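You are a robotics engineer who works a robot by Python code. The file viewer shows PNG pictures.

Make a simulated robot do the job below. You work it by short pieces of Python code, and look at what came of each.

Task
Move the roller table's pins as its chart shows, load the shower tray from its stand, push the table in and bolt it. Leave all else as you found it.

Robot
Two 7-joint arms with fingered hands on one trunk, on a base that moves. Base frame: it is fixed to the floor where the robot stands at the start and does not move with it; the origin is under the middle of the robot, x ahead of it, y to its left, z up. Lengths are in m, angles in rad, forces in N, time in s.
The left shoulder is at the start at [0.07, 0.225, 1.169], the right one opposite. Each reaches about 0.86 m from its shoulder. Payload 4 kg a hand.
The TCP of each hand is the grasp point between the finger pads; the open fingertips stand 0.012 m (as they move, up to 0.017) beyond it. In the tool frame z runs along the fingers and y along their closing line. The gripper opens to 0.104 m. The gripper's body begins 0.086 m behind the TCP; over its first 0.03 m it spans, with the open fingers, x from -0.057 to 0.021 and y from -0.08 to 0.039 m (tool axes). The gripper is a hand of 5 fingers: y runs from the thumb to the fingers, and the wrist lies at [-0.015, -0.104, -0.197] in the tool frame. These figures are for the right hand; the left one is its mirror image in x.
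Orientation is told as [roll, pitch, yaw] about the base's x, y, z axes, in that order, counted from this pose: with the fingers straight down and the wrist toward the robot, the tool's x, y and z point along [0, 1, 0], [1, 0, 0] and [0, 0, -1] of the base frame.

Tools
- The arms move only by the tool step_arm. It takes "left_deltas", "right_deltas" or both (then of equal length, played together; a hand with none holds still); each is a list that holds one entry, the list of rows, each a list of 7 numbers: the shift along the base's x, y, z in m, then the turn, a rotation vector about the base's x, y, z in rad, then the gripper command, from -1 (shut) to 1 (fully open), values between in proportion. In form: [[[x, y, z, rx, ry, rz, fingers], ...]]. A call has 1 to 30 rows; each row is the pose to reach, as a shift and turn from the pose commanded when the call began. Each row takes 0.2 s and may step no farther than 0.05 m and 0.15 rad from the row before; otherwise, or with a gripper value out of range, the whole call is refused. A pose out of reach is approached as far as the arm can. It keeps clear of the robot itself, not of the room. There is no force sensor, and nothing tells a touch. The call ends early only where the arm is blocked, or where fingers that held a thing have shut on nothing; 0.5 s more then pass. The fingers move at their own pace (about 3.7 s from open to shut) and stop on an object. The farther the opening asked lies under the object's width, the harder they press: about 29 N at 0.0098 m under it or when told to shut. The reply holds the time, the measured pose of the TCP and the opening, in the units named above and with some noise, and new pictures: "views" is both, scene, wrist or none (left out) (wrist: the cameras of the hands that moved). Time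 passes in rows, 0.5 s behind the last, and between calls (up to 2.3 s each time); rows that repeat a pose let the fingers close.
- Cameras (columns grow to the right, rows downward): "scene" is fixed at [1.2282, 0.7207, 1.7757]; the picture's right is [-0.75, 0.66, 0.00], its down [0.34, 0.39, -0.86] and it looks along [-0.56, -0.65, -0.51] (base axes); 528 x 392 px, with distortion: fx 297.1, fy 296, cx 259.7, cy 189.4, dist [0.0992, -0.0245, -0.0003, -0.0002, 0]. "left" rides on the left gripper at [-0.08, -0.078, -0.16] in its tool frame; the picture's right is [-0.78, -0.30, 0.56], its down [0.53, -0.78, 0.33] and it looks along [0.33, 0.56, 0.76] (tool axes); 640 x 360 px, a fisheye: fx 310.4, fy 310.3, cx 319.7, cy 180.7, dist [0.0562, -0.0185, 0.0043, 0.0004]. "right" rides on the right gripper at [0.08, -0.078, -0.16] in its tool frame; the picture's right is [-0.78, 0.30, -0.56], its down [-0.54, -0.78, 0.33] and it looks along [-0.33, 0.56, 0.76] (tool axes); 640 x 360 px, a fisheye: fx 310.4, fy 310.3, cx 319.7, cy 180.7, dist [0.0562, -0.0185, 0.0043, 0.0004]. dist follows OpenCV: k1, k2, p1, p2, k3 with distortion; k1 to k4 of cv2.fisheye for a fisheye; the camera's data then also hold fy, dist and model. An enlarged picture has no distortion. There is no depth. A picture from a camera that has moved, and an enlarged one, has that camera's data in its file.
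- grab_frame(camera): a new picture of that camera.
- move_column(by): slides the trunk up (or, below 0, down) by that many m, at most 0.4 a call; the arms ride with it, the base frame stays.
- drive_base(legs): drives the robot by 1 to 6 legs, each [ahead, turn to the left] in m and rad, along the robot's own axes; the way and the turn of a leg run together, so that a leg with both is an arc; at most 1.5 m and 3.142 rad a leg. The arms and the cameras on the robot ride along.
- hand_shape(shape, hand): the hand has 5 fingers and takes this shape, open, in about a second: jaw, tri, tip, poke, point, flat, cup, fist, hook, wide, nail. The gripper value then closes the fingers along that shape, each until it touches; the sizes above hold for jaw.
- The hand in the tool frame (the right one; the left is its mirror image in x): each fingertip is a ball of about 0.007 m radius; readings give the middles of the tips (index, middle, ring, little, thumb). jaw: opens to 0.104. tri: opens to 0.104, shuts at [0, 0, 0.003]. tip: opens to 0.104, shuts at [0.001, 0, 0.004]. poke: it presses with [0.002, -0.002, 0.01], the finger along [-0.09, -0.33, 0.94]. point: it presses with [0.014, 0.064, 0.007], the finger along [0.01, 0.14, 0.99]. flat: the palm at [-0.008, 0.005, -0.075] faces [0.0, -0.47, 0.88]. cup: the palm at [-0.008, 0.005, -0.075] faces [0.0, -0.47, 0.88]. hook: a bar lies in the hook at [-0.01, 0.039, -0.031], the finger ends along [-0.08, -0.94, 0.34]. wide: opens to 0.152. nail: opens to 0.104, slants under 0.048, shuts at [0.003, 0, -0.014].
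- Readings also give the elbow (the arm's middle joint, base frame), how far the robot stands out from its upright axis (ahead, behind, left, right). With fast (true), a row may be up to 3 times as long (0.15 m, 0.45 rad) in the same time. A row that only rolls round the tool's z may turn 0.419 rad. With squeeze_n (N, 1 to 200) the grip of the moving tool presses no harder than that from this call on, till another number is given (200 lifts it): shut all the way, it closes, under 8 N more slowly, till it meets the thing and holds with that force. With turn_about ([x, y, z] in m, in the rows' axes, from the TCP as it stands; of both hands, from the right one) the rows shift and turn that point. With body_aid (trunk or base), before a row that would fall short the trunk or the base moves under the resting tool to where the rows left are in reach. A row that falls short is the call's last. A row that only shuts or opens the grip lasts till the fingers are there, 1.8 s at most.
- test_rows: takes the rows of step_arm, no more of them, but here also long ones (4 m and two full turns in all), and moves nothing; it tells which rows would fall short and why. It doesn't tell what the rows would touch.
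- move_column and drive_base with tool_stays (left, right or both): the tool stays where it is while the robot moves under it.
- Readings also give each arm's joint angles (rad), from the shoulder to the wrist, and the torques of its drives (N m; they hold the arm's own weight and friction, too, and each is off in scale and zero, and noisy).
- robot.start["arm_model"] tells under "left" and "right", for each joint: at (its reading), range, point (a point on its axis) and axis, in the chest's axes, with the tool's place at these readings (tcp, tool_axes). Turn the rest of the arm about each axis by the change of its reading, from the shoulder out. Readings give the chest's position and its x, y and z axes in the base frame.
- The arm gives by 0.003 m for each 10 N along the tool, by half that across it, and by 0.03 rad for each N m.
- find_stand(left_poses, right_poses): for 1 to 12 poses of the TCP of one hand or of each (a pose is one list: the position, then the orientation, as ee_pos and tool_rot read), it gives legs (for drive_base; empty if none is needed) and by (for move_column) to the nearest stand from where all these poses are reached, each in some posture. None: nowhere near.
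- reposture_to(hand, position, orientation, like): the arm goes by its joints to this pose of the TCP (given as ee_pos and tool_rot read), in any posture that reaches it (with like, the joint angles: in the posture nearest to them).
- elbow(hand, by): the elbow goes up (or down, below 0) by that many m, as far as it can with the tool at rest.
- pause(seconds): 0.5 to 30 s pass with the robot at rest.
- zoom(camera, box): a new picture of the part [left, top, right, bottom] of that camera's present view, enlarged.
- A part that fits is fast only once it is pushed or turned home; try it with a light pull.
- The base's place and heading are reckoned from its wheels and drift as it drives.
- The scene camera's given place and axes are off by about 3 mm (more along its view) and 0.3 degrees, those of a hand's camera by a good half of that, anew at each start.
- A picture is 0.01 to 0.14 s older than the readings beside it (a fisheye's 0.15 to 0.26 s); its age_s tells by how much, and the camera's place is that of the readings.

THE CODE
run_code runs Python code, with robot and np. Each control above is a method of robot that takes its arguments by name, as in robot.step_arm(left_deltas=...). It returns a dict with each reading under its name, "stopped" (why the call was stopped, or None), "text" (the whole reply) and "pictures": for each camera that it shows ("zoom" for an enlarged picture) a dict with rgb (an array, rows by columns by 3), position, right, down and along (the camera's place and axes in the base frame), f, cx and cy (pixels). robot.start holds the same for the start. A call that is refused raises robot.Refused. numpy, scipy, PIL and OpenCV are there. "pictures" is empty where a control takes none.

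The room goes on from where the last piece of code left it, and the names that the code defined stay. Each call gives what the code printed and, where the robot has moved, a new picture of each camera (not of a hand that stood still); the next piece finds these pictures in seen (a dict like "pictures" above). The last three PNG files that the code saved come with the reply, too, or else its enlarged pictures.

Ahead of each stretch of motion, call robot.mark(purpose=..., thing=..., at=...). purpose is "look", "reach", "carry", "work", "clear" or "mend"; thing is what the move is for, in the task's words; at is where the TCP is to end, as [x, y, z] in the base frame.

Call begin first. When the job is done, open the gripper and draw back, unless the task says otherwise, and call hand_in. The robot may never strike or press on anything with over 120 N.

Request:
begin()

```text
The code runs in /workdir/runs/start0.
time: 0.0
left_ee_pos: [0.6047, 0.1884, 0.9492]
left_tool_rot: [-0.001, 0.0, 0.0]
left_gripper_width: 0.1034
left_shape: jaw
left_fingertips: [[-0.0057, 0.0579, 0.0033], [0.0106, 0.0588, 0.0039], [0.028, 0.0599, -0.0009], [0.0426, 0.0573, -0.0188], [0.0002, -0.0589, 0.0025]]
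left_joint angles: [0.707, 0.25, -0.293, 1.792, 0.262, -1.773, 0.34]
left_joint torques: [10.61, -0.08, 2.88, 4.07, -0.19, 1.12, 0.09]
left_elbow: [0.293, 0.2984, 0.9395]
right_ee_pos: [0.5186, -0.177, 0.9244]
right_tool_rot: [-0.001, -0.002, 0.0]
right_gripper_width: 0.1039
right_shape: jaw
right_fingertips: [[0.0062, 0.0576, 0.0025], [-0.0105, 0.0586, 0.0045], [-0.0276, 0.0591, -0.0004], [-0.0429, 0.0573, -0.0194], [-0.0001, -0.0589, 0.0023]]
right_joint angles: [0.73, 0.674, -0.707, 2.115, 0.56, -1.684, 0.866]
right_joint torques: [11.65, 5.96, 4.22, 3.34, -0.68, 0.69, -0.03]
right_elbow: [0.2588, -0.421, 0.9817]
trunk travel left (down, up): [-0.664, 0.276]
robot x, y, heading: [-0.0006, 0.0011, 0.003]
stands out: [0.681, 0.27, 0.367, 0.499]
chest position: [0.0011, -0.0, 1.1693]
chest axes: [[1.0, 0.0, -0.0002], [0.0, 1.0, 0.0], [0.0002, 0.0, 1.0]]
at 0 s; pictures: scene, right, left
```

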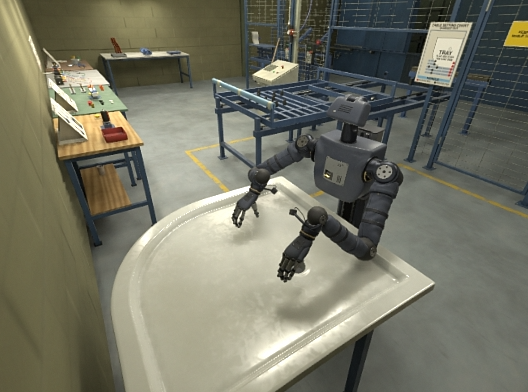

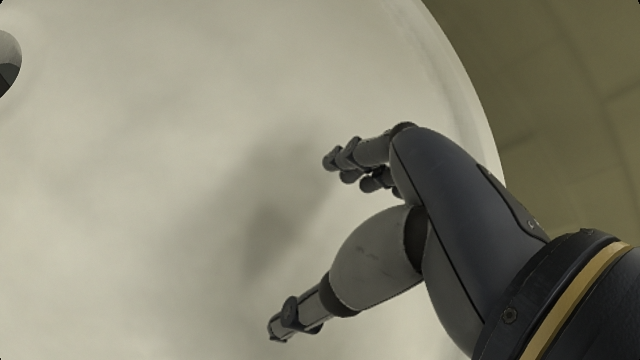

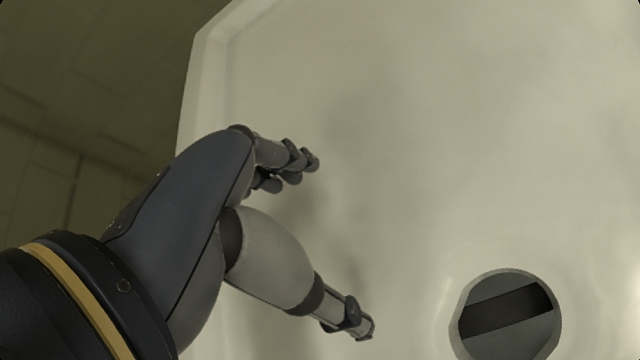

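```python
import numpy as np, cv2
from PIL import Image
print(robot.start.keys())
print(robot.start['text'])
print(robot.start['arm_model'])
print({k:v for k,v in robot.start['pictures']['scene'].items() if k!='rgb'})
def Z(cam,box,name):
    r=robot.zoom(camera=cam,box=box)
    p=r['pictures']['zoom']
    Image.fromarray(p['rgb']).save(name+'.png')
    return p
z1=Z('scene',[405,15,485,95],'chart')
z2=Z('scene',[200,50,340,160],'t1')
z3=Z('scene',[310,40,460,160],'t2')
print({k:v for k,v in z1.items() if k!='rgb'}, z1['rgb'].shape)
```

```text
dict_keys(['stopped', 'text', 'time', 'left_ee_pos', 'left_tool_rot', 'left_gripper_width', 'left_shape', 'left_fingertips', 'left_joint angles', 'left_joint torques', 'left_elbow', 'right_ee_pos', 'right_tool_rot', 'right_gripper_width', 'right_shape', 'right_fingertips', 'right_joint angles', 'right_joint torques', 'right_elbow', 'trunk travel left (down, up)', 'robot x, y, heading', 'stands out', 'chest position', 'chest axes', 'pictures', 'arm_model'])
time: 0.0
left_ee_pos: [0.6047, 0.1884, 0.9492]
left_tool_rot: [-0.001, 0.0, 0.0]
left_gripper_width: 0.1034
left_shape: jaw
left_fingertips: [[-0.0057, 0.0579, 0.0033], [0.0106, 0.0588, 0.0039], [0.028, 0.0599, -0.0009], [0.0426, 0.0573, -0.0188], [0.0002, -0.0589, 0.0025]]
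left_joint angles: [0.707, 0.25, -0.293, 1.792, 0.262, -1.773, 0.34]
left_joint torques: [10.61, -0.08, 2.88, 4.07, -0.19, 1.12, 0.09]
left_elbow: [0.293, 0.2984, 0.9395]
right_ee_pos: [0.5186, -0.177, 0.9244]
right_tool_rot: [-0.001, -0.002, 0.0]
right_gripper_width: 0.1039
right_shape: jaw
right_fingertips: [[0.0062, 0.0576, 0.0025], [-0.0105, 0.0586, 0.0045], [-0.0276, 0.0591, -0.0004], [-0.0429, 0.0573, -0.0194], [-0.0001, -0.0589, 0.0023]]
right_joint angles: [0.73, 0.674, -0.707, 2.115, 0.56, -1.684, 0.866]
right_joint torques: [11.65, 5.96, 4.22, 3.34, -0.68, 0.69, -0.03]
right_elbow: [0.2588, -0.421, 0.9817]
trunk travel left (down, up): [-0.664, 0.276]
robot x, y, heading: [-0.0006, 0.0011, 0.003]
stands out: [0.681, 0.27, 0.367, 0.499]
chest position: [0.0011, -0.0, 1.1693]
chest axes: [[1.0, 0.0, -0.0002], [0.0, 1.0, 0.0], [0.0002, 0.0, 1.0]]
{'left': {'at': [0.70686, 0.24888, -0.29356, 1.79245, 0.2611, -1.77256, 0.34104], 'range': [[-1.15192, 2.96706], [-0.40143, 2.56563], [-2.56563, 2.56563], [0.03491, 2.51327], [-2.86234, 2.86234], [-2.00713, 2.00713], [-3.00197, 3.00197]], 'point': [[0.0698, 0.155, 0.0001], [0.0698, 0.225, 0.0001], [0.1321, 0.2494, -0.0729], [0.293, 0.3007, -0.2317], [0.3699, 0.2717, -0.1726], [0.4999, 0.2026, -0.0217], [0.533, 0.2026, -0.0656]], 'axis': [[0.0, -1.0, 0.0], [0.7603, 0.0, 0.6496], [-0.6296, -0.2462, 0.7369], [-0.0669, -0.9277, -0.3672], [-0.6166, 0.3278, -0.7158], [-0.2671, -0.9424, -0.2014], [-0.602, 0.0, 0.7985]], 'slides': [False, False, False, False, False, False, False], 'tcp': [0.6044, 0.1877, -0.2189], 'tool_axes': [[0.0, 1.0, 0.0], [1.0, 0.0, 0.0002], [0.0002, 0.0, -1.0]]}, 'right': {'at': [0.73007, 0.67352, -0.70651, 2.11621, 0.55973, -1.68477, 0.86603], 'range': [[-1.15192, 2.96706], [-0.40143, 2.56563], [-2.56563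, 2.56563], [0.03491, 2.51327], [-2.86234, 2.86234], [-2.00713, 2.00713], [-3.00197, 3.00197]], 'point': [[0.0698, -0.155, 0.0001], [0.0698, -0.225, 0.0001], [0.1214, -0.2867, -0.0576], [0.2586, -0.4207, -0.1879], [0.3203, -0.3509, -0.1484], [0.4141, -0.1913, -0.0476], [0.4472, -0.1913, -0.0915]], 'axis': [[0.0, -1.0, 0.0], [-0.745, 0.0, -0.6671], [0.5214, -0.6238, -0.5823], [0.1671, -0.5945, 0.7865], [0.4449, 0.7574, 0.4779], [0.6088, -0.6472, 0.4589], [0.602, 0.0001, -0.7985]], 'slides': [False, False, False, False, False, False, False], 'tcp': [0.5186, -0.1763, -0.2448], 'tool_axes': [[-0.0008, 1.0, -0.0005], [1.0, 0.0008, 0.0002], [0.0002, -0.0005, -1.0]]}}
{'position': array([1.2282, 0.7207, 1.7757]), 'right': array([-0.7547,  0.6561,  0.    ]), 'down': array([ 0.3362,  0.3867, -0.8587]), 'along': array([-0.5634, -0.6481, -0.5124]), 'f': 297.1, 'cx': 259.7, 'cy': 189.4, 'fy': 296.0, 'dist': array([ 0.0992, -0.0245, -0.0003, -0.0002,  0.    ]), 'model': 'radial', 'age_s': 0.104}
{'position': array([1.2282, 0.7207, 1.7757]), 'right': array([-0.7547,  0.6561,  0.    ]), 'down': array([ 0.3362,  0.3867, -0.8587]), 'along': array([-0.5634, -0.6481, -0.5124]), 'f': 1511.3, 'cx': -634.4, 'cy': 850.7, 'age_s': 0.104} (393, 528, 3)
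at 0 s; pictures: chart.png, t1.png, t2.png
```

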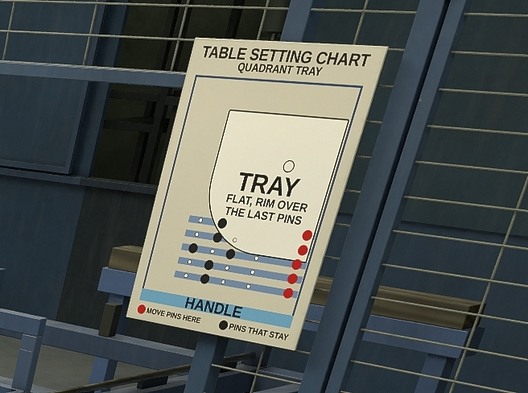

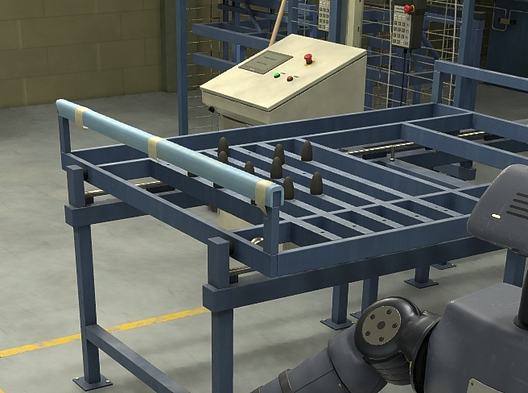

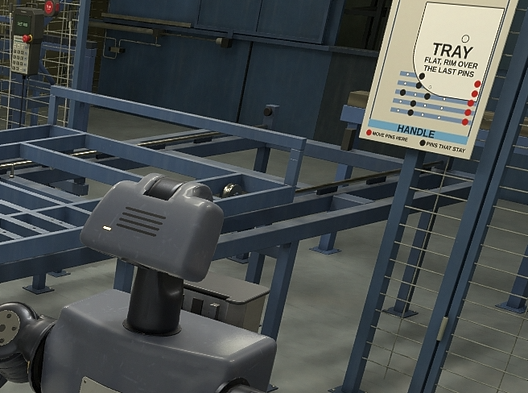

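```python
z1=Z('scene',[412,48,460,88],'chart')
z2=Z('scene',[245,72,305,118],'t1')
z3=Z('scene',[265,85,335,135],'t2')
for n in ['chart','t1','t2']:
    im=Image.open(n+'.png'); im.resize((im.width*2,im.height*2),Image.LANCZOS).save(n+'.png')
```

```text
at 0 s; pictures: chart.png, t1.png, t2.png
```

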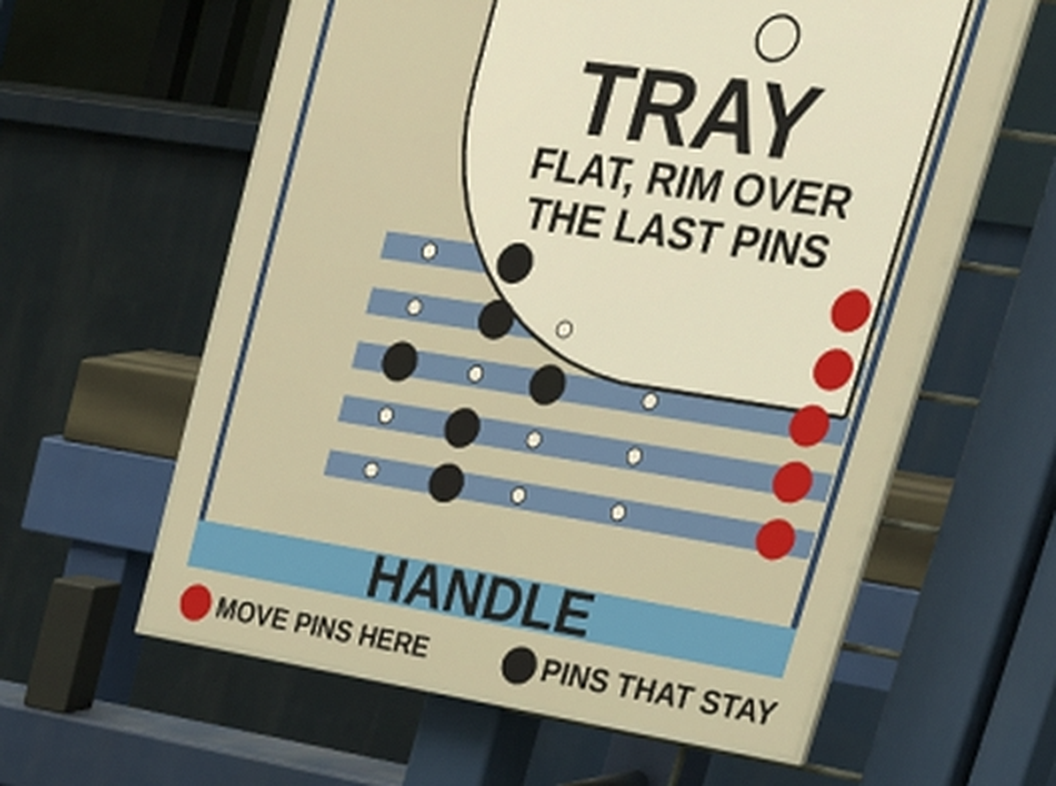

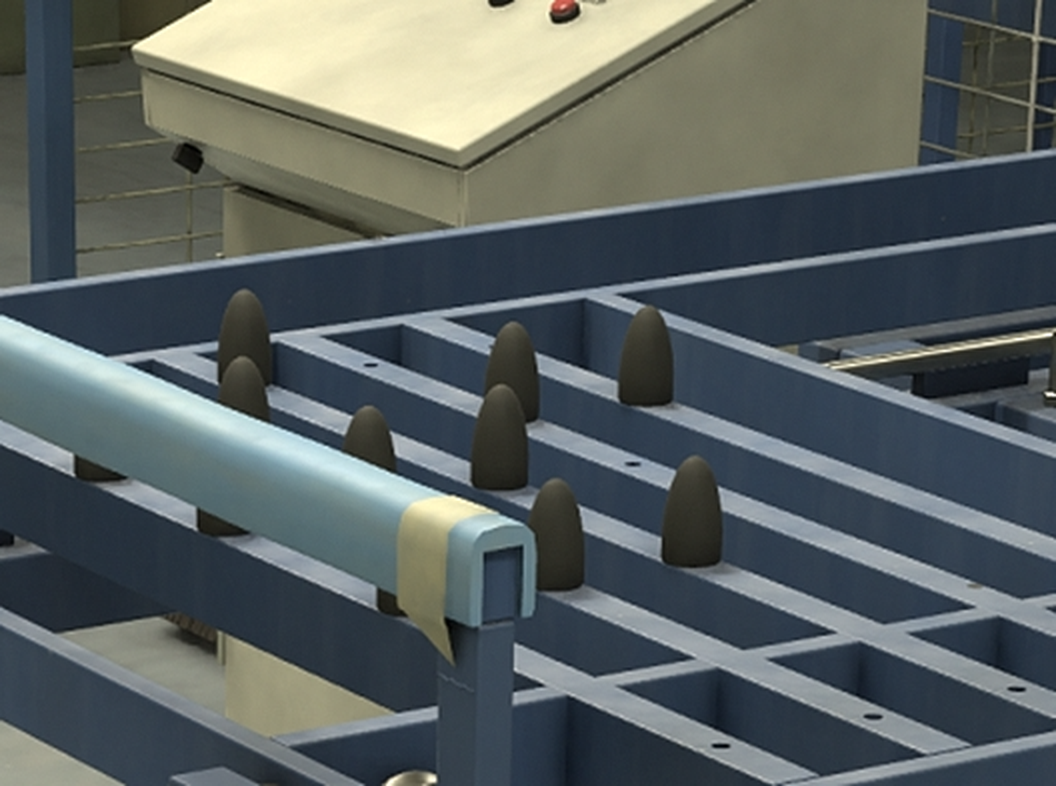

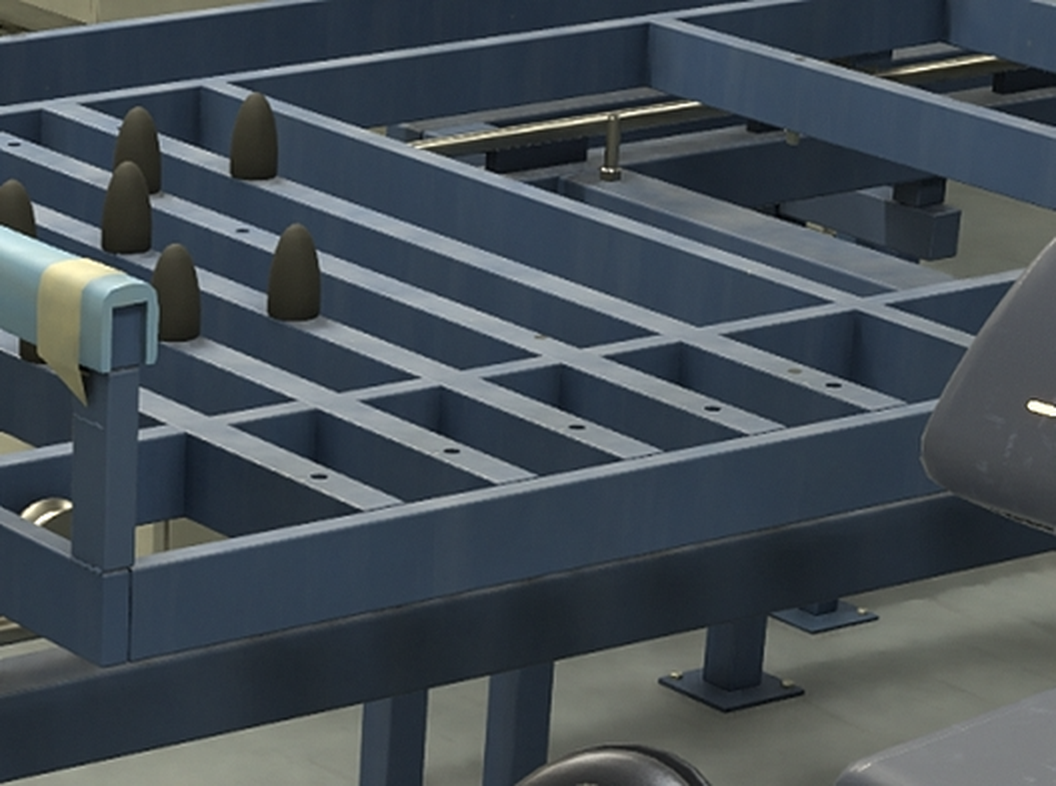

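```python
P={}
def Z(cam,box,name,s=2):
    r=robot.zoom(camera=cam,box=box)
    p=r['pictures']['zoom']
    im=Image.fromarray(p['rgb']); im.resize((im.width*s,im.height*s),Image.LANCZOS).save(name+'.png')
    p=dict(p); p['s']=s
    P[name]=p
    return p
Z('scene',[200,70,290,140],'a1');Z('scene',[200,110,310,200],'a2');Z('scene',[360,60,470,170],'a3')
```

```text
at 0 s; pictures: a1.png, a2.png, a3.png
```

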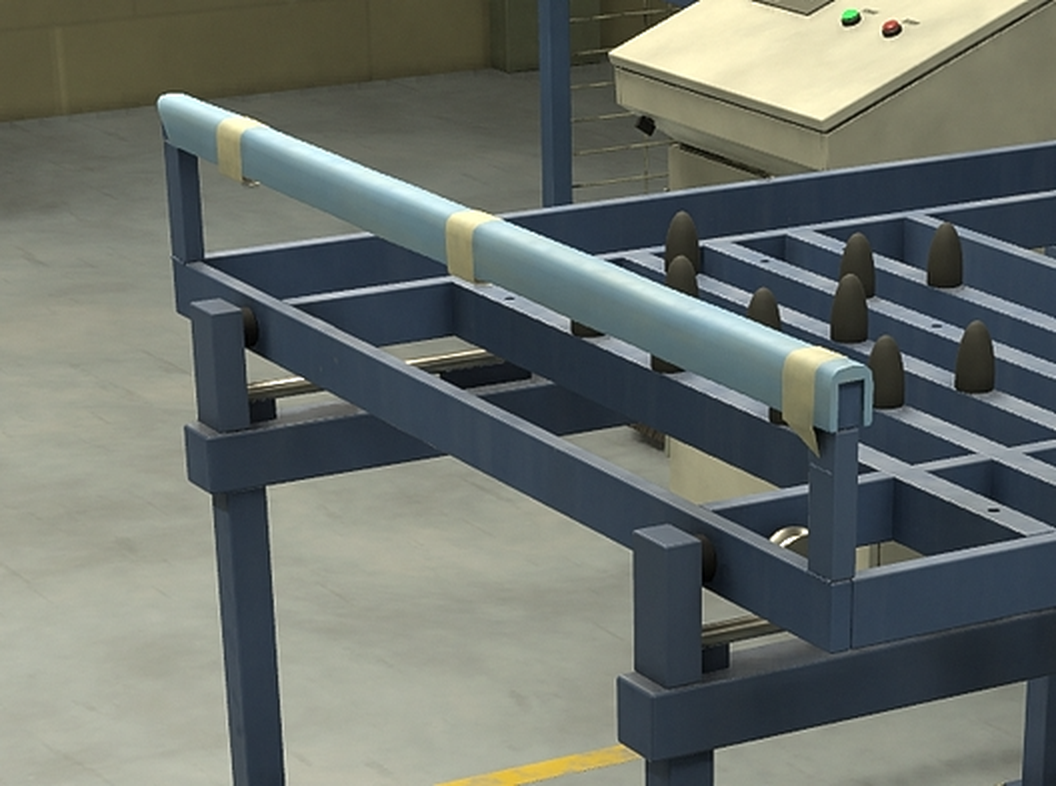

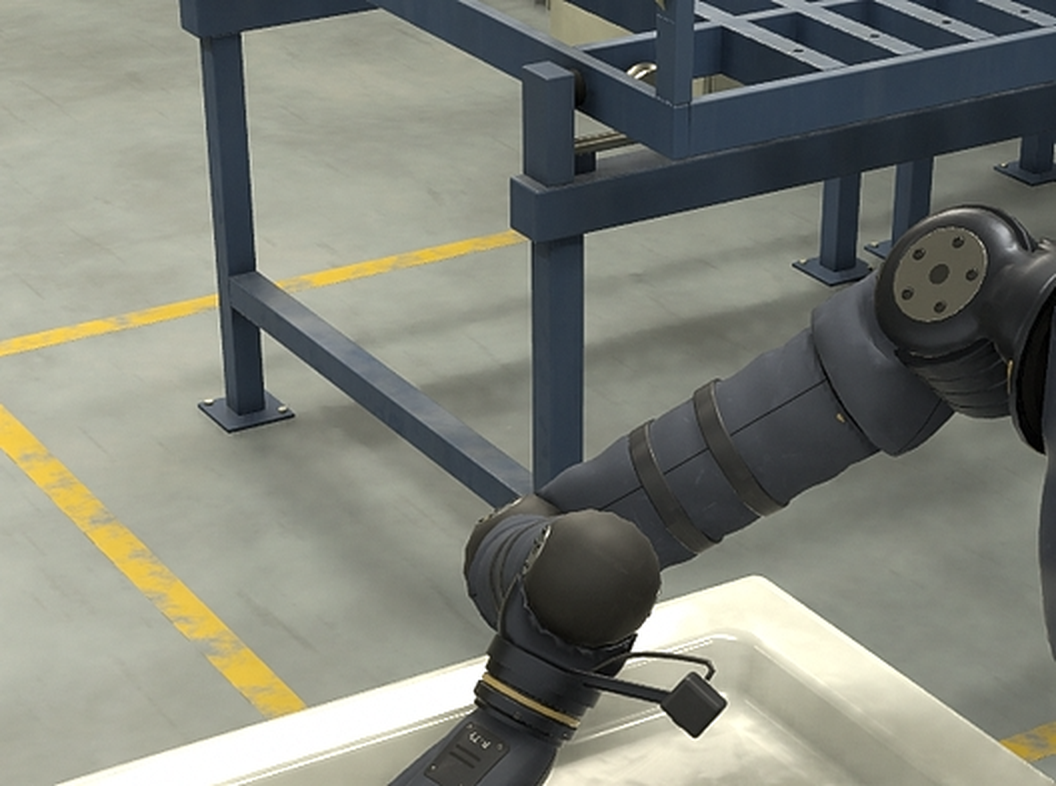

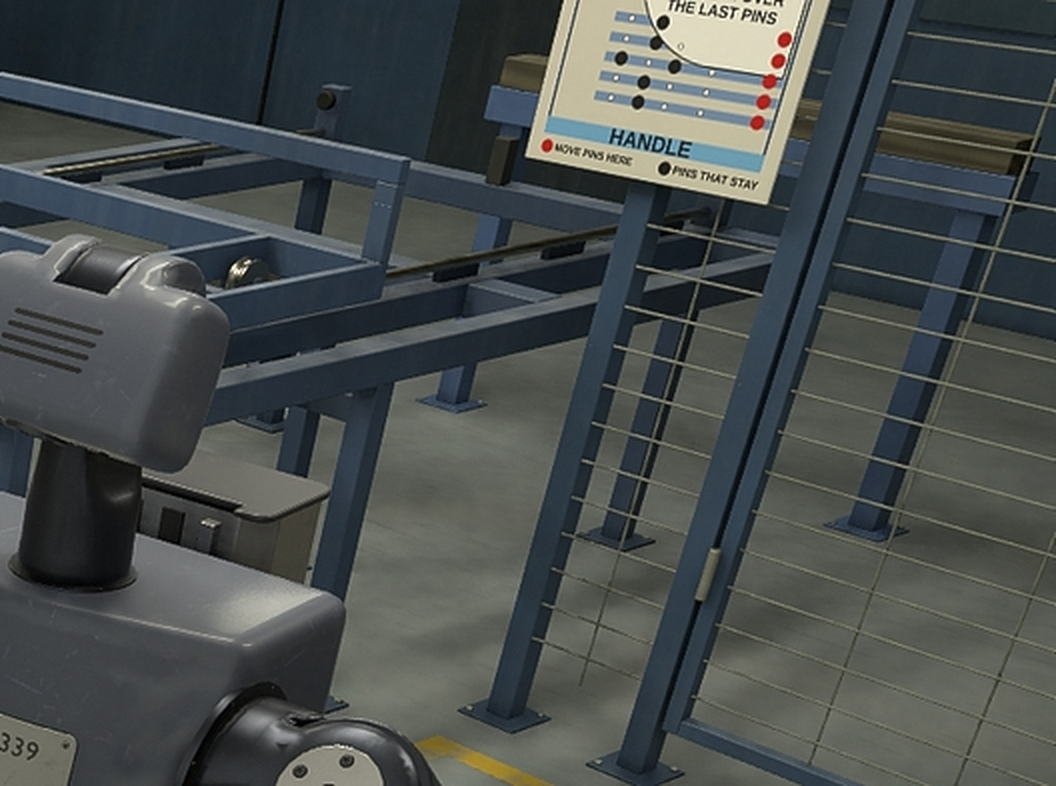

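```python
Z('scene',[100,160,440,392],'b1');Z('scene',[290,240,470,392],'b2');Z('scene',[0,0,528,392],'b3')
```

```text
at 0 s; pictures: b1.png, b2.png, b3.png
```

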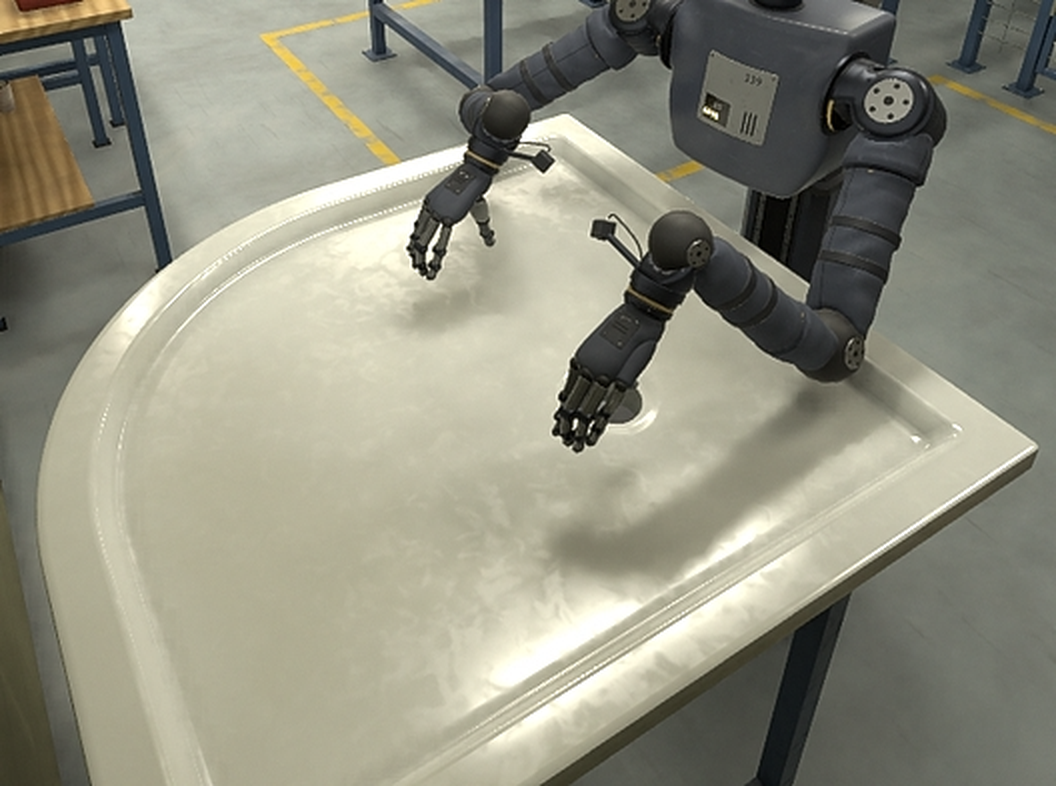

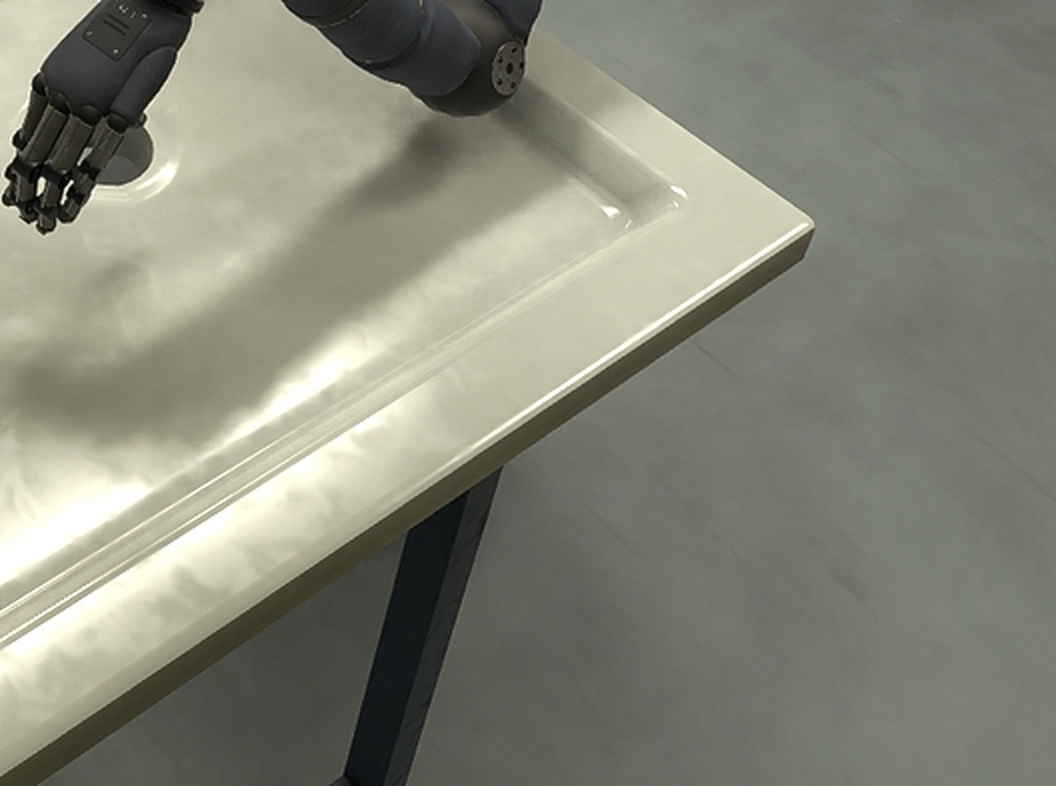

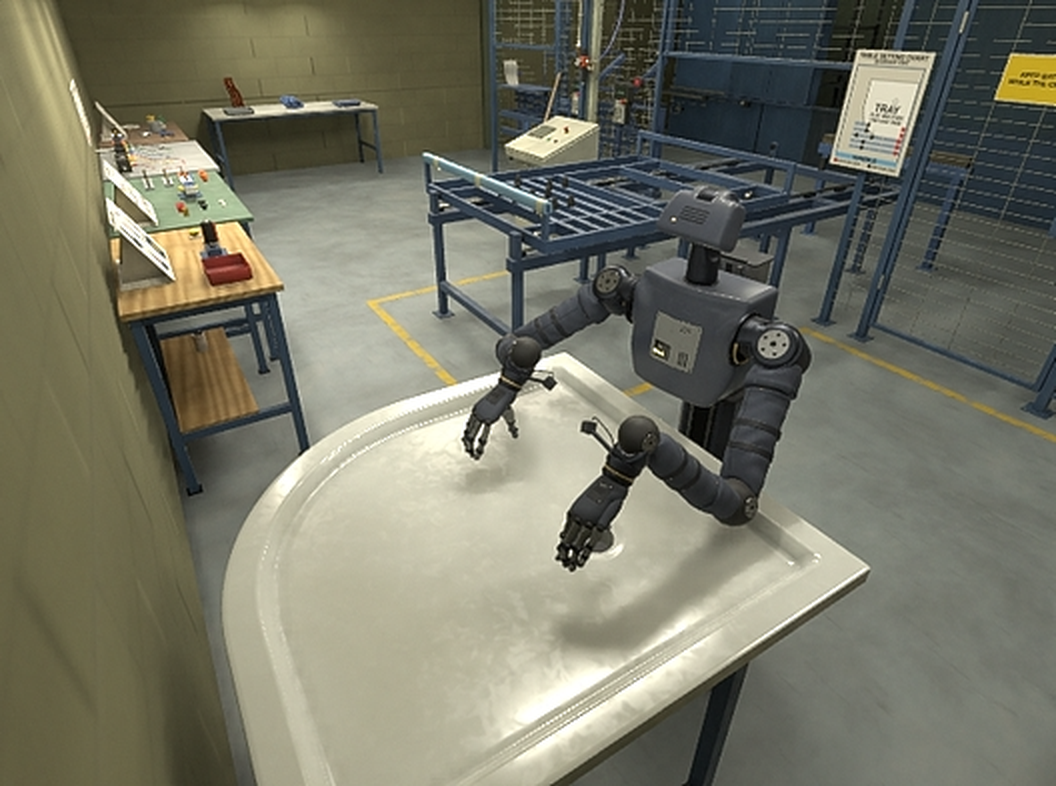

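```python
def ray(p,u,v):
    s=p.get('s',1)
    u=(u+0.5)/s-0.5; v=(v+0.5)/s-0.5
    fx=p['f']; fy=p.get('fy',fx)
    if 'dist' in p:
        K=np.array([[fx,0,p['cx']],[0,fy,p['cy']],[0,0,1.]])
        pt=np.array([[[u,v]]],float)
        if p['model']=='radial': x,y=cv2.undistortPoints(pt,K,np.array(p['dist'],float))[0,0]
        else:
            xd=(u-p['cx'])/fx; yd=(v-p['cy'])/fy; td=np.hypot(xd,yd); t=td; k=p['dist']
            for _ in range(30): t=td/(1+k[0]*t**2+k[1]*t**4+k[2]*t**6+k[3]*t**8)
            d=np.sin(t)*(xd*np.array(p['right'])+yd*np.array(p['down']))/max(td,1e-9)+np.cos(t)*np.array(p['along'])
            return np.array(p['position']),d/np.linalg.norm(d)
    else: x=(u-p['cx'])/fx; y=(v-p['cy'])/fy
    d=x*np.array(p['right'])+y*np.array(p['down'])+np.array(p['along'])
    return np.array(p['position']),d/np.linalg.norm(d)
def hit(p,u,v,val,ax=2):
    o,d=ray(p,u,v); return o+d*(val-o[ax])/d[ax]
def proj(p,X):
    X=np.array(X,float)-p['position']; x,y,z=X@p['right'],X@p['down'],X@p['along']
    fx=p['f']; fy=p.get('fy',fx)
    if 'dist' in p and p['model']!='radial':
        r=np.hypot(x,y); t=np.arctan2(r,z); k=p['dist']; td=t*(1+k[0]*t**2+k[1]*t**4+k[2]*t**6+k[3]*t**8)
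        a,b=x/r*td,y/r*td
    else:
        a,b=x/z,y/z
        if 'dist' in p:
            k=p['dist']; r2=a*a+b*b; f=1+k[0]*r2+k[1]*r2*r2+k[4]*r2**3
            a,b=a*f+2*k[2]*a*b+k[3]*(r2+2*a*a), b*f+k[2]*(r2+2*b*b)+2*k[3]*a*b
    s=p.get('s',1)
    return np.array([(fx*a+p['cx']+0.5)*s-0.5,(fy*b+p['cy']+0.5)*s-0.5])
np.set_printoptions(precision=4,suppress=True,linewidth=160)
print('far leg foot',hit(P['a2'],245,412,0.0))
print('yellow',hit(P['a2'],0,348,0),hit(P['a2'],520,238,0),hit(P['a2'],0,430,0),hit(P['a2'],285,710,0))
print('fence post',hit(P['a3'],505,715,0),hit(P['a3'],635,770,0))
print('bench leg',hit(P['b3'],195,492,0),hit(P['b3'],305,455,0))
for z in [0.8,0.85,0.9]:
    print(z,'tray',hit(P['b1'],1038,447,z),hit(P['b1'],567,114,z),hit(P['b1'],38,500,z),hit(P['b1'],520,780,z),hit(P['b1'],88,780,z))
for z in [0.8,0.85,0.9,0.95]:
    print(z,'table corner',hit(P['a1'],835,580,z),hit(P['a1'],175,260,z),hit(P['a3'],385,265,z))
```

```text
far leg foot [-0.9116 -2.5451  0.    ]
yellow [-0.745  -3.0364  0.    ] [-1.7532 -2.85    0.    ] [-0.5751 -2.7463  0.    ] [-0.4126 -1.7379  0.    ]
fence post [-2.768  -0.7701  0.    ] [-2.7197 -0.5049  0.    ]
bench leg [ 0.9552 -1.7372  0.    ] [ 0.4853 -1.6722  0.    ]
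0.8 tray [0.1069 0.523  0.8   ] [-0.0778 -0.5525  0.8   ] [ 1.137  -0.2593  0.8   ] [0.901  0.3767 0.8   ] [1.2123 0.106  0.8   ]
0.85 tray [0.1643 0.5331 0.85  ] [-0.0109 -0.4872  0.85  ] [ 1.1417 -0.2091  0.85  ] [0.9177 0.3943 0.85  ] [1.2131 0.1375 0.85  ]
0.9 tray [0.2218 0.5432 0.9   ] [ 0.0561 -0.422   0.9   ] [ 1.1464 -0.1589  0.9   ] [0.9345 0.412  0.9   ] [1.214 0.169 0.9  ]
0.8 table corner [-0.8302 -1.4535  0.8   ] [-1.0596 -2.8714  0.8   ] [-2.6322 -1.1311  0.8   ]
0.85 table corner [-0.7247 -1.3421  0.85  ] [-0.9424 -2.6873  0.85  ] [-2.4344 -1.0362  0.85  ]
0.9 table corner [-0.6192 -1.2307  0.9   ] [-0.8252 -2.5032  0.9   ] [-2.2365 -0.9413  0.9   ]
0.95 table corner [-0.5138 -1.1193  0.95  ] [-0.7079 -2.3191  0.95  ] [-2.0387 -0.8464  0.95  ]
at 0 s; pictures: none, as the robot has not moved
```

```python
def tri(rays):
    A=np.zeros((3,3));b=np.zeros(3)
    for o,d in rays:
        M=np.eye(3)-np.outer(d,d);A+=M;b+=M@o
    X=np.linalg.solve(A,b)
    return X,[float(np.linalg.norm(np.cross(X-o,d))) for o,d in rays]
def zat(p,u,v,xy):
    o,d=ray(p,u,v); t=(np.array(xy)-o[:2])@d[:2]/(d[:2]@d[:2]); return o+t*d
print(zat(P['a1'],215,307,[-0.9116,-2.5451]))
Z('left',[420,230,640,360],'l1');Z('left',[130,0,350,130],'l2');Z('scene',[280,250,330,290],'s1')
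```

```text
[-0.9032 -2.5506  0.8284]
at 0 s; pictures: l1.png, l2.png, s1.png
```

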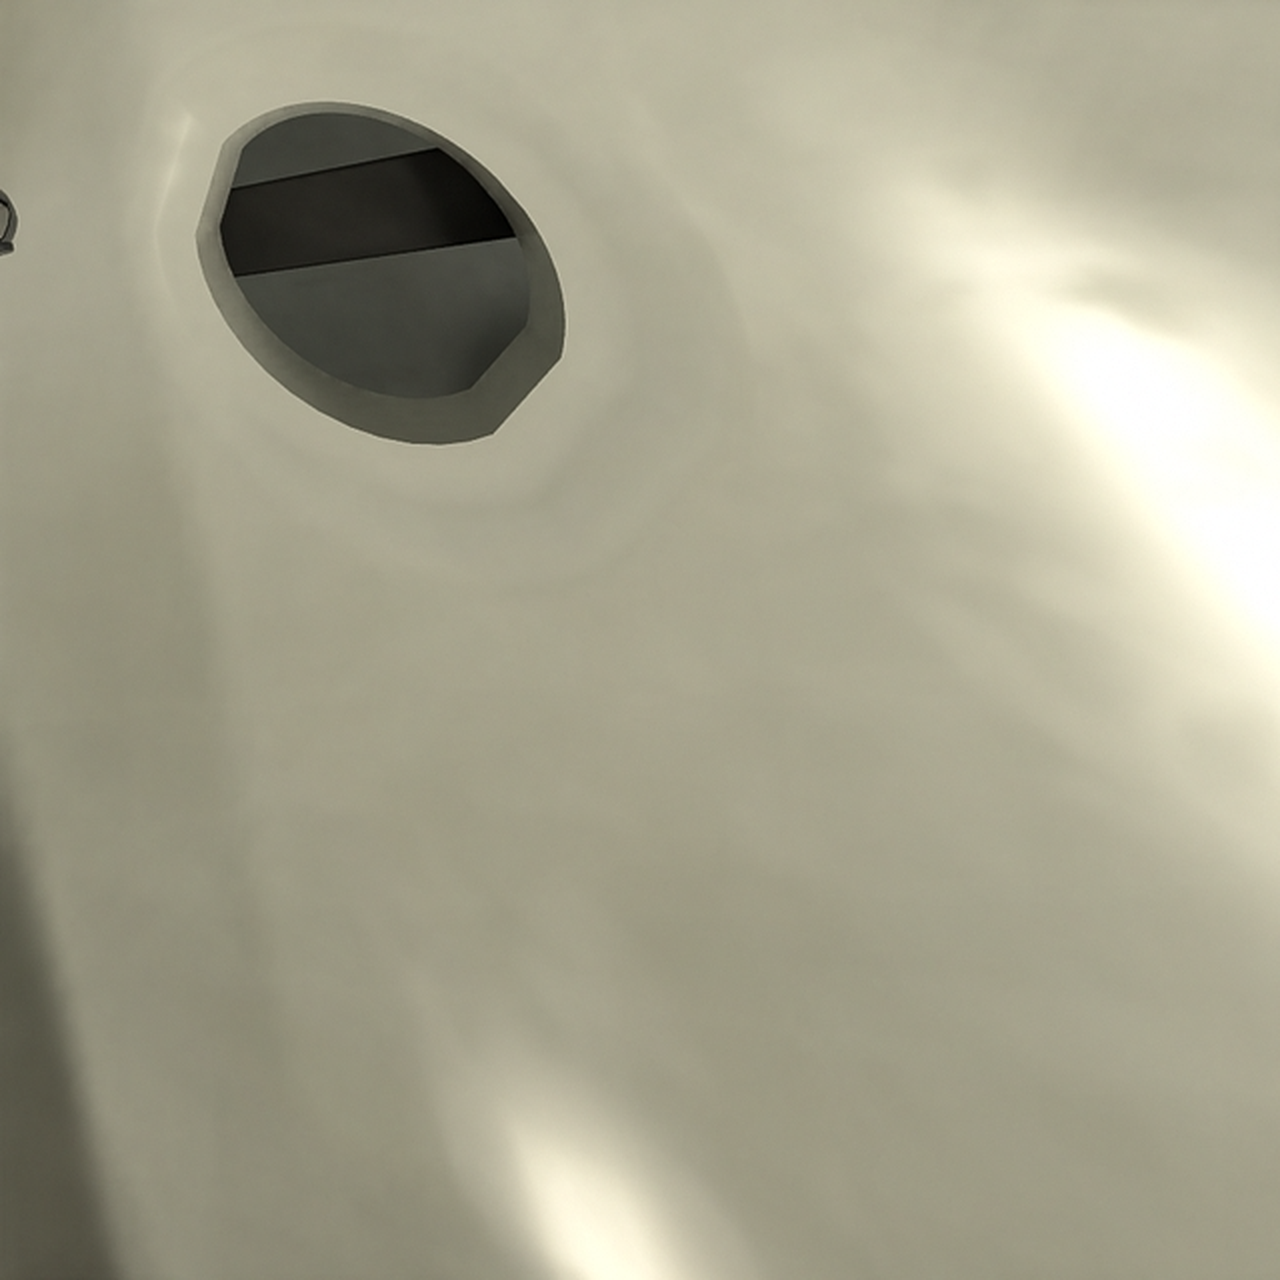

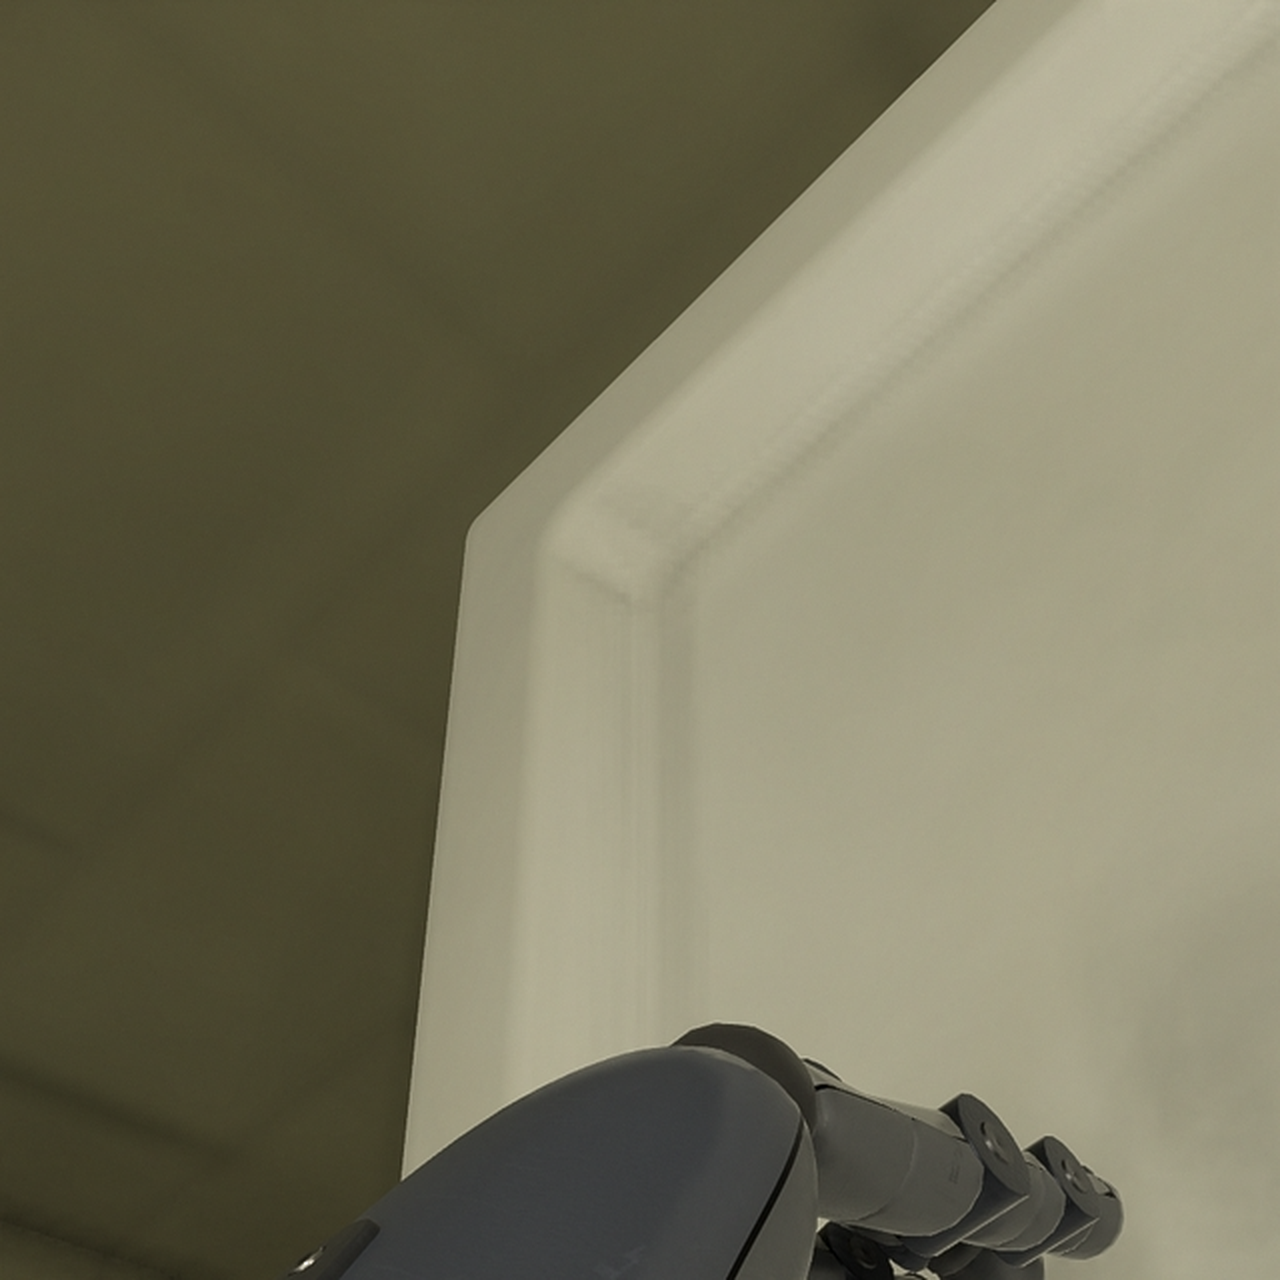

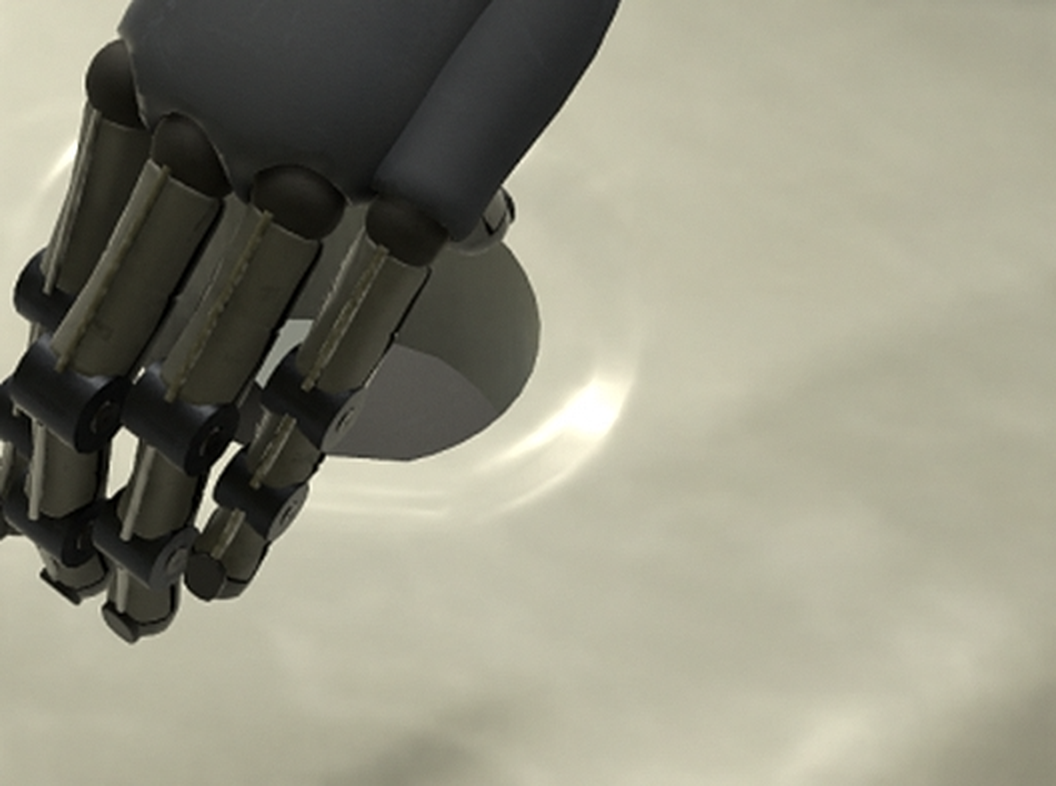

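```python
def projN(p,X):
    X=np.array(X,float)-p['position']; x,y,z=X@p['right'],X@p['down'],X@p['along']
    fx=p['f']; fy=p.get('fy',fx)
    if 'dist' in p and p['model']!='radial':
        r=np.hypot(x,y)+1e-12; t=np.arctan2(r,z); k=p['dist']; td=t*(1+k[0]*t**2+k[1]*t**4+k[2]*t**6+k[3]*t**8)
        a,b=x/r*td,y/r*td
    else:
        z=np.where(z>1e-3,z,1e-3)
        a,b=x/z,y/z
        if 'dist' in p:
            k=p['dist']; r2=np.minimum(a*a+b*b,2.5); f=1+k[0]*r2+k[1]*r2*r2+k[4]*r2**3
            a,b=a*f+2*k[2]*a*b+k[3]*(r2+2*a*a), b*f+k[2]*(r2+2*b*b)+2*k[3]*a*b
    return np.stack([fx*a+p['cx'],fy*b+p['cy']],-1)
S0={k:dict(v) for k,v in robot.start['pictures'].items()}
for z in [0.78,0.8,0.82,0.84,0.86]:
    print(z,'corner(l)',hit(P['l2'],468,528,z),'edge+y (l)',hit(P['l2'],402,1170,z),'far edge (l)',hit(P['l2'],997,0,z))
    print('    scene',hit(P['b2'],818,222,z),hit(P['b1'],500,780,z),hit(P['b1'],88,780,z))
print(tri([ray(P['l1'],372,262),ray(P['s1'],375,335)]))
Z('right',[400,0,560,200],'r1',1);Z('right',[0,10,90,120],'r2',1);Z('scene',[100,230,260,392],'s2')
```

```text
0.78 corner(l) [1.6127 0.5053 0.78  ] edge+y (l) [1.0832 0.5957 0.78  ] far edge (l) [1.5396 0.0478 0.78  ]
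    scene [0.0791 0.52   0.78  ] [0.909  0.3569 0.78  ] [1.212  0.0934 0.78  ]
0.8 corner(l) [1.5471 0.4812 0.8   ] edge+y (l) [1.0496 0.5662 0.8   ] far edge (l) [1.4784 0.0514 0.8   ]
    scene [0.1022 0.5241 0.8   ] [0.9154 0.3642 0.8   ] [1.2123 0.106  0.8   ]
0.82 corner(l) [1.4815 0.4572 0.82  ] edge+y (l) [1.016  0.5367 0.82  ] far edge (l) [1.4172 0.055  0.82  ]
    scene [0.1253 0.5281 0.82  ] [0.9218 0.3715 0.82  ] [1.2127 0.1186 0.82  ]
0.84 corner(l) [1.4159 0.4332 0.84  ] edge+y (l) [0.9824 0.5072 0.84  ] far edge (l) [1.3561 0.0586 0.84  ]
    scene [0.1484 0.5321 0.84  ] [0.9282 0.3788 0.84  ] [1.213  0.1312 0.84  ]
0.86 corner(l) [1.3503 0.4091 0.86  ] edge+y (l) [0.9488 0.4777 0.86  ] far edge (l) [1.2949 0.0622 0.86  ]
    scene [0.1714 0.5362 0.86  ] [0.9346 0.3861 0.86  ] [1.2133 0.1438 0.86  ]
(array([0.5023, 0.1229, 0.8359]), [0.004062474361157695, 0.004062474361157657])
at 0 s; pictures: r1.png, r2.png, s2.png
```

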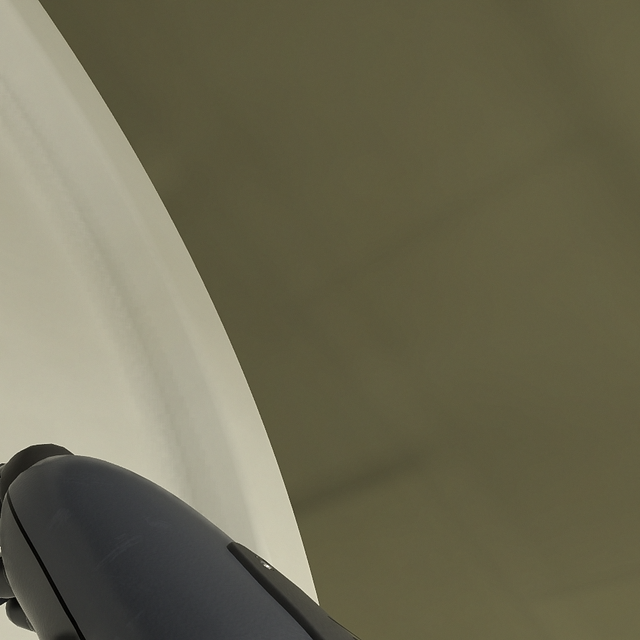

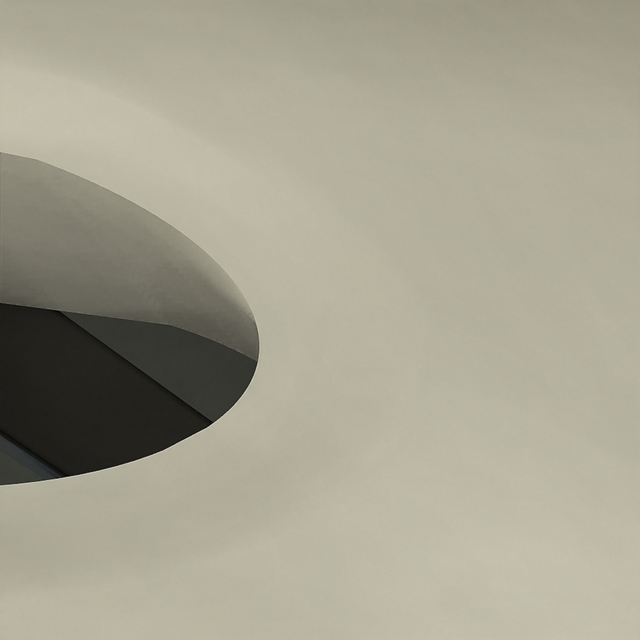

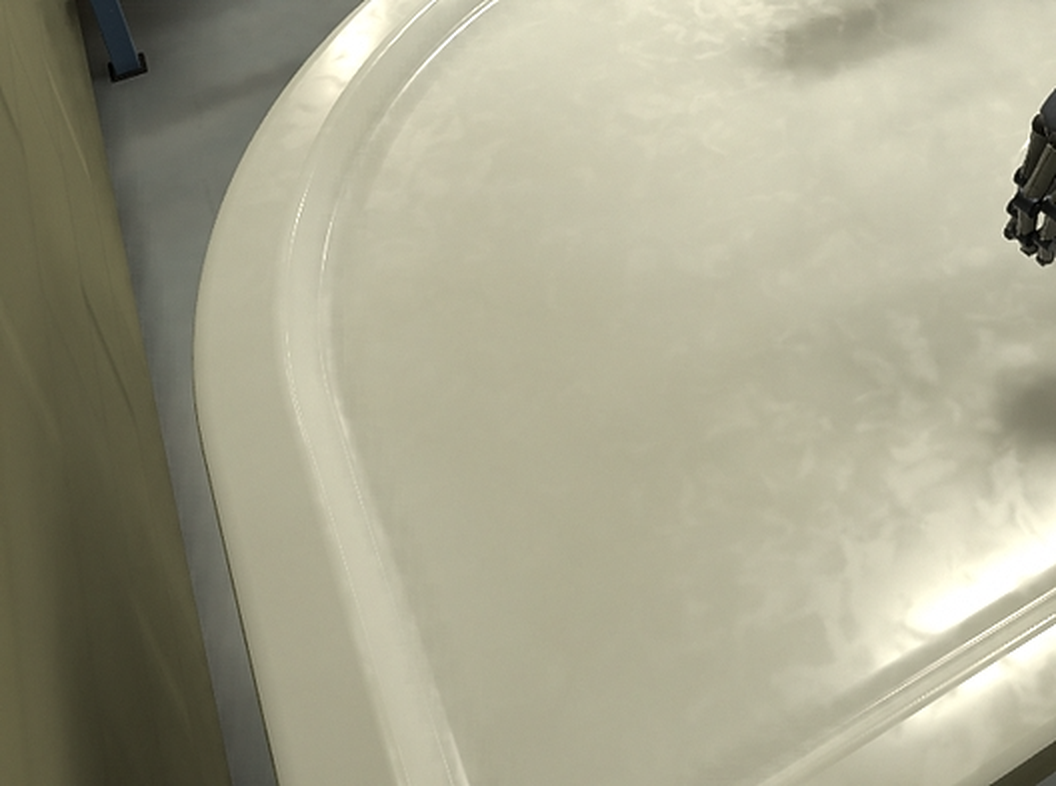

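```python
print('wall',hit(P['s2'],231,780,0),hit(P['s2'],103,110,0),hit(P['s2'],165,450,0))
for z in [0.88,0.89,0.9,0.91]:
    print(z,'corner(l)',hit(P['l2'],468,528,z),'edge+y (l)',hit(P['l2'],402,1170,z),'far edge (l)',hit(P['l2'],997,0,z))
    print('    scene',hit(P['b2'],818,222,z),hit(P['b1'],500,780,z),hit(P['s2'],277,780,z),hit(P['s2'],210,480,z),hit(P['b1'],567,112,z),hit(P['b1'],350,178,z))
    print('    right',hit(P['r1'],38,0,z),hit(P['r1'],190,260,z),hit(P['r1'],317,595,z))
```

```text
wall [ 1.2352 -0.4294  0.    ] [ 1.0176 -1.6616  0.    ] [ 1.1547 -0.905   0.    ]
0.88 corner(l) [1.2847 0.3851 0.88  ] edge+y (l) [0.9151 0.4482 0.88  ] far edge (l) [1.2337 0.0658 0.88  ]
    scene [0.1945 0.5402 0.88  ] [0.941  0.3934 0.88  ] [1.2124 0.1574 0.88  ] [ 1.176  -0.0564  0.88  ] [ 0.0234 -0.4541  0.88  ] [ 0.4887 -0.5296  0.88  ]
    right [ 1.2116 -0.1655  0.88  ] [ 1.0743 -0.3792  0.88  ] [ 0.8248 -0.5366  0.88  ]
0.89 corner(l) [1.2519 0.3731 0.89  ] edge+y (l) [0.8983 0.4334 0.89  ] far edge (l) [1.2031 0.0676 0.89  ]
    scene [0.2061 0.5422 0.89  ] [0.9442 0.3971 0.89  ] [1.2126 0.1637 0.89  ] [ 1.1765 -0.0477  0.89  ] [ 0.0368 -0.441   0.89  ] [ 0.4969 -0.5156  0.89  ]
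    right [ 1.1738 -0.162   0.89  ] [ 1.0432 -0.3652  0.89  ] [ 0.806 -0.515  0.89 ]
0.9 corner(l) [1.2191 0.361  0.9   ] edge+y (l) [0.8815 0.4187 0.9   ] far edge (l) [1.1725 0.0694 0.9   ]
    scene [0.2176 0.5442 0.9   ] [0.9474 0.4007 0.9   ] [1.2127 0.17   0.9   ] [ 1.1771 -0.039   0.9   ] [ 0.0503 -0.4279  0.9   ] [ 0.5052 -0.5016  0.9   ]
    right [ 1.136  -0.1586  0.9   ] [ 1.0122 -0.3513  0.9   ] [ 0.7872 -0.4933  0.9   ]
0.91 corner(l) [1.1863 0.349  0.91  ] edge+y (l) [0.8647 0.4039 0.91  ] far edge (l) [1.1419 0.0712 0.91  ]
    scene [0.2291 0.5462 0.91  ] [0.9507 0.4044 0.91  ] [1.2129 0.1762 0.91  ] [ 1.1777 -0.0304  0.91  ] [ 0.0637 -0.4148  0.91  ] [ 0.5134 -0.4877  0.91  ]
    right [ 1.0982 -0.1551  0.91  ] [ 0.9811 -0.3373  0.91  ] [ 0.7684 -0.4716  0.91  ]
at 0 s; pictures: none, as the robot has not moved
```

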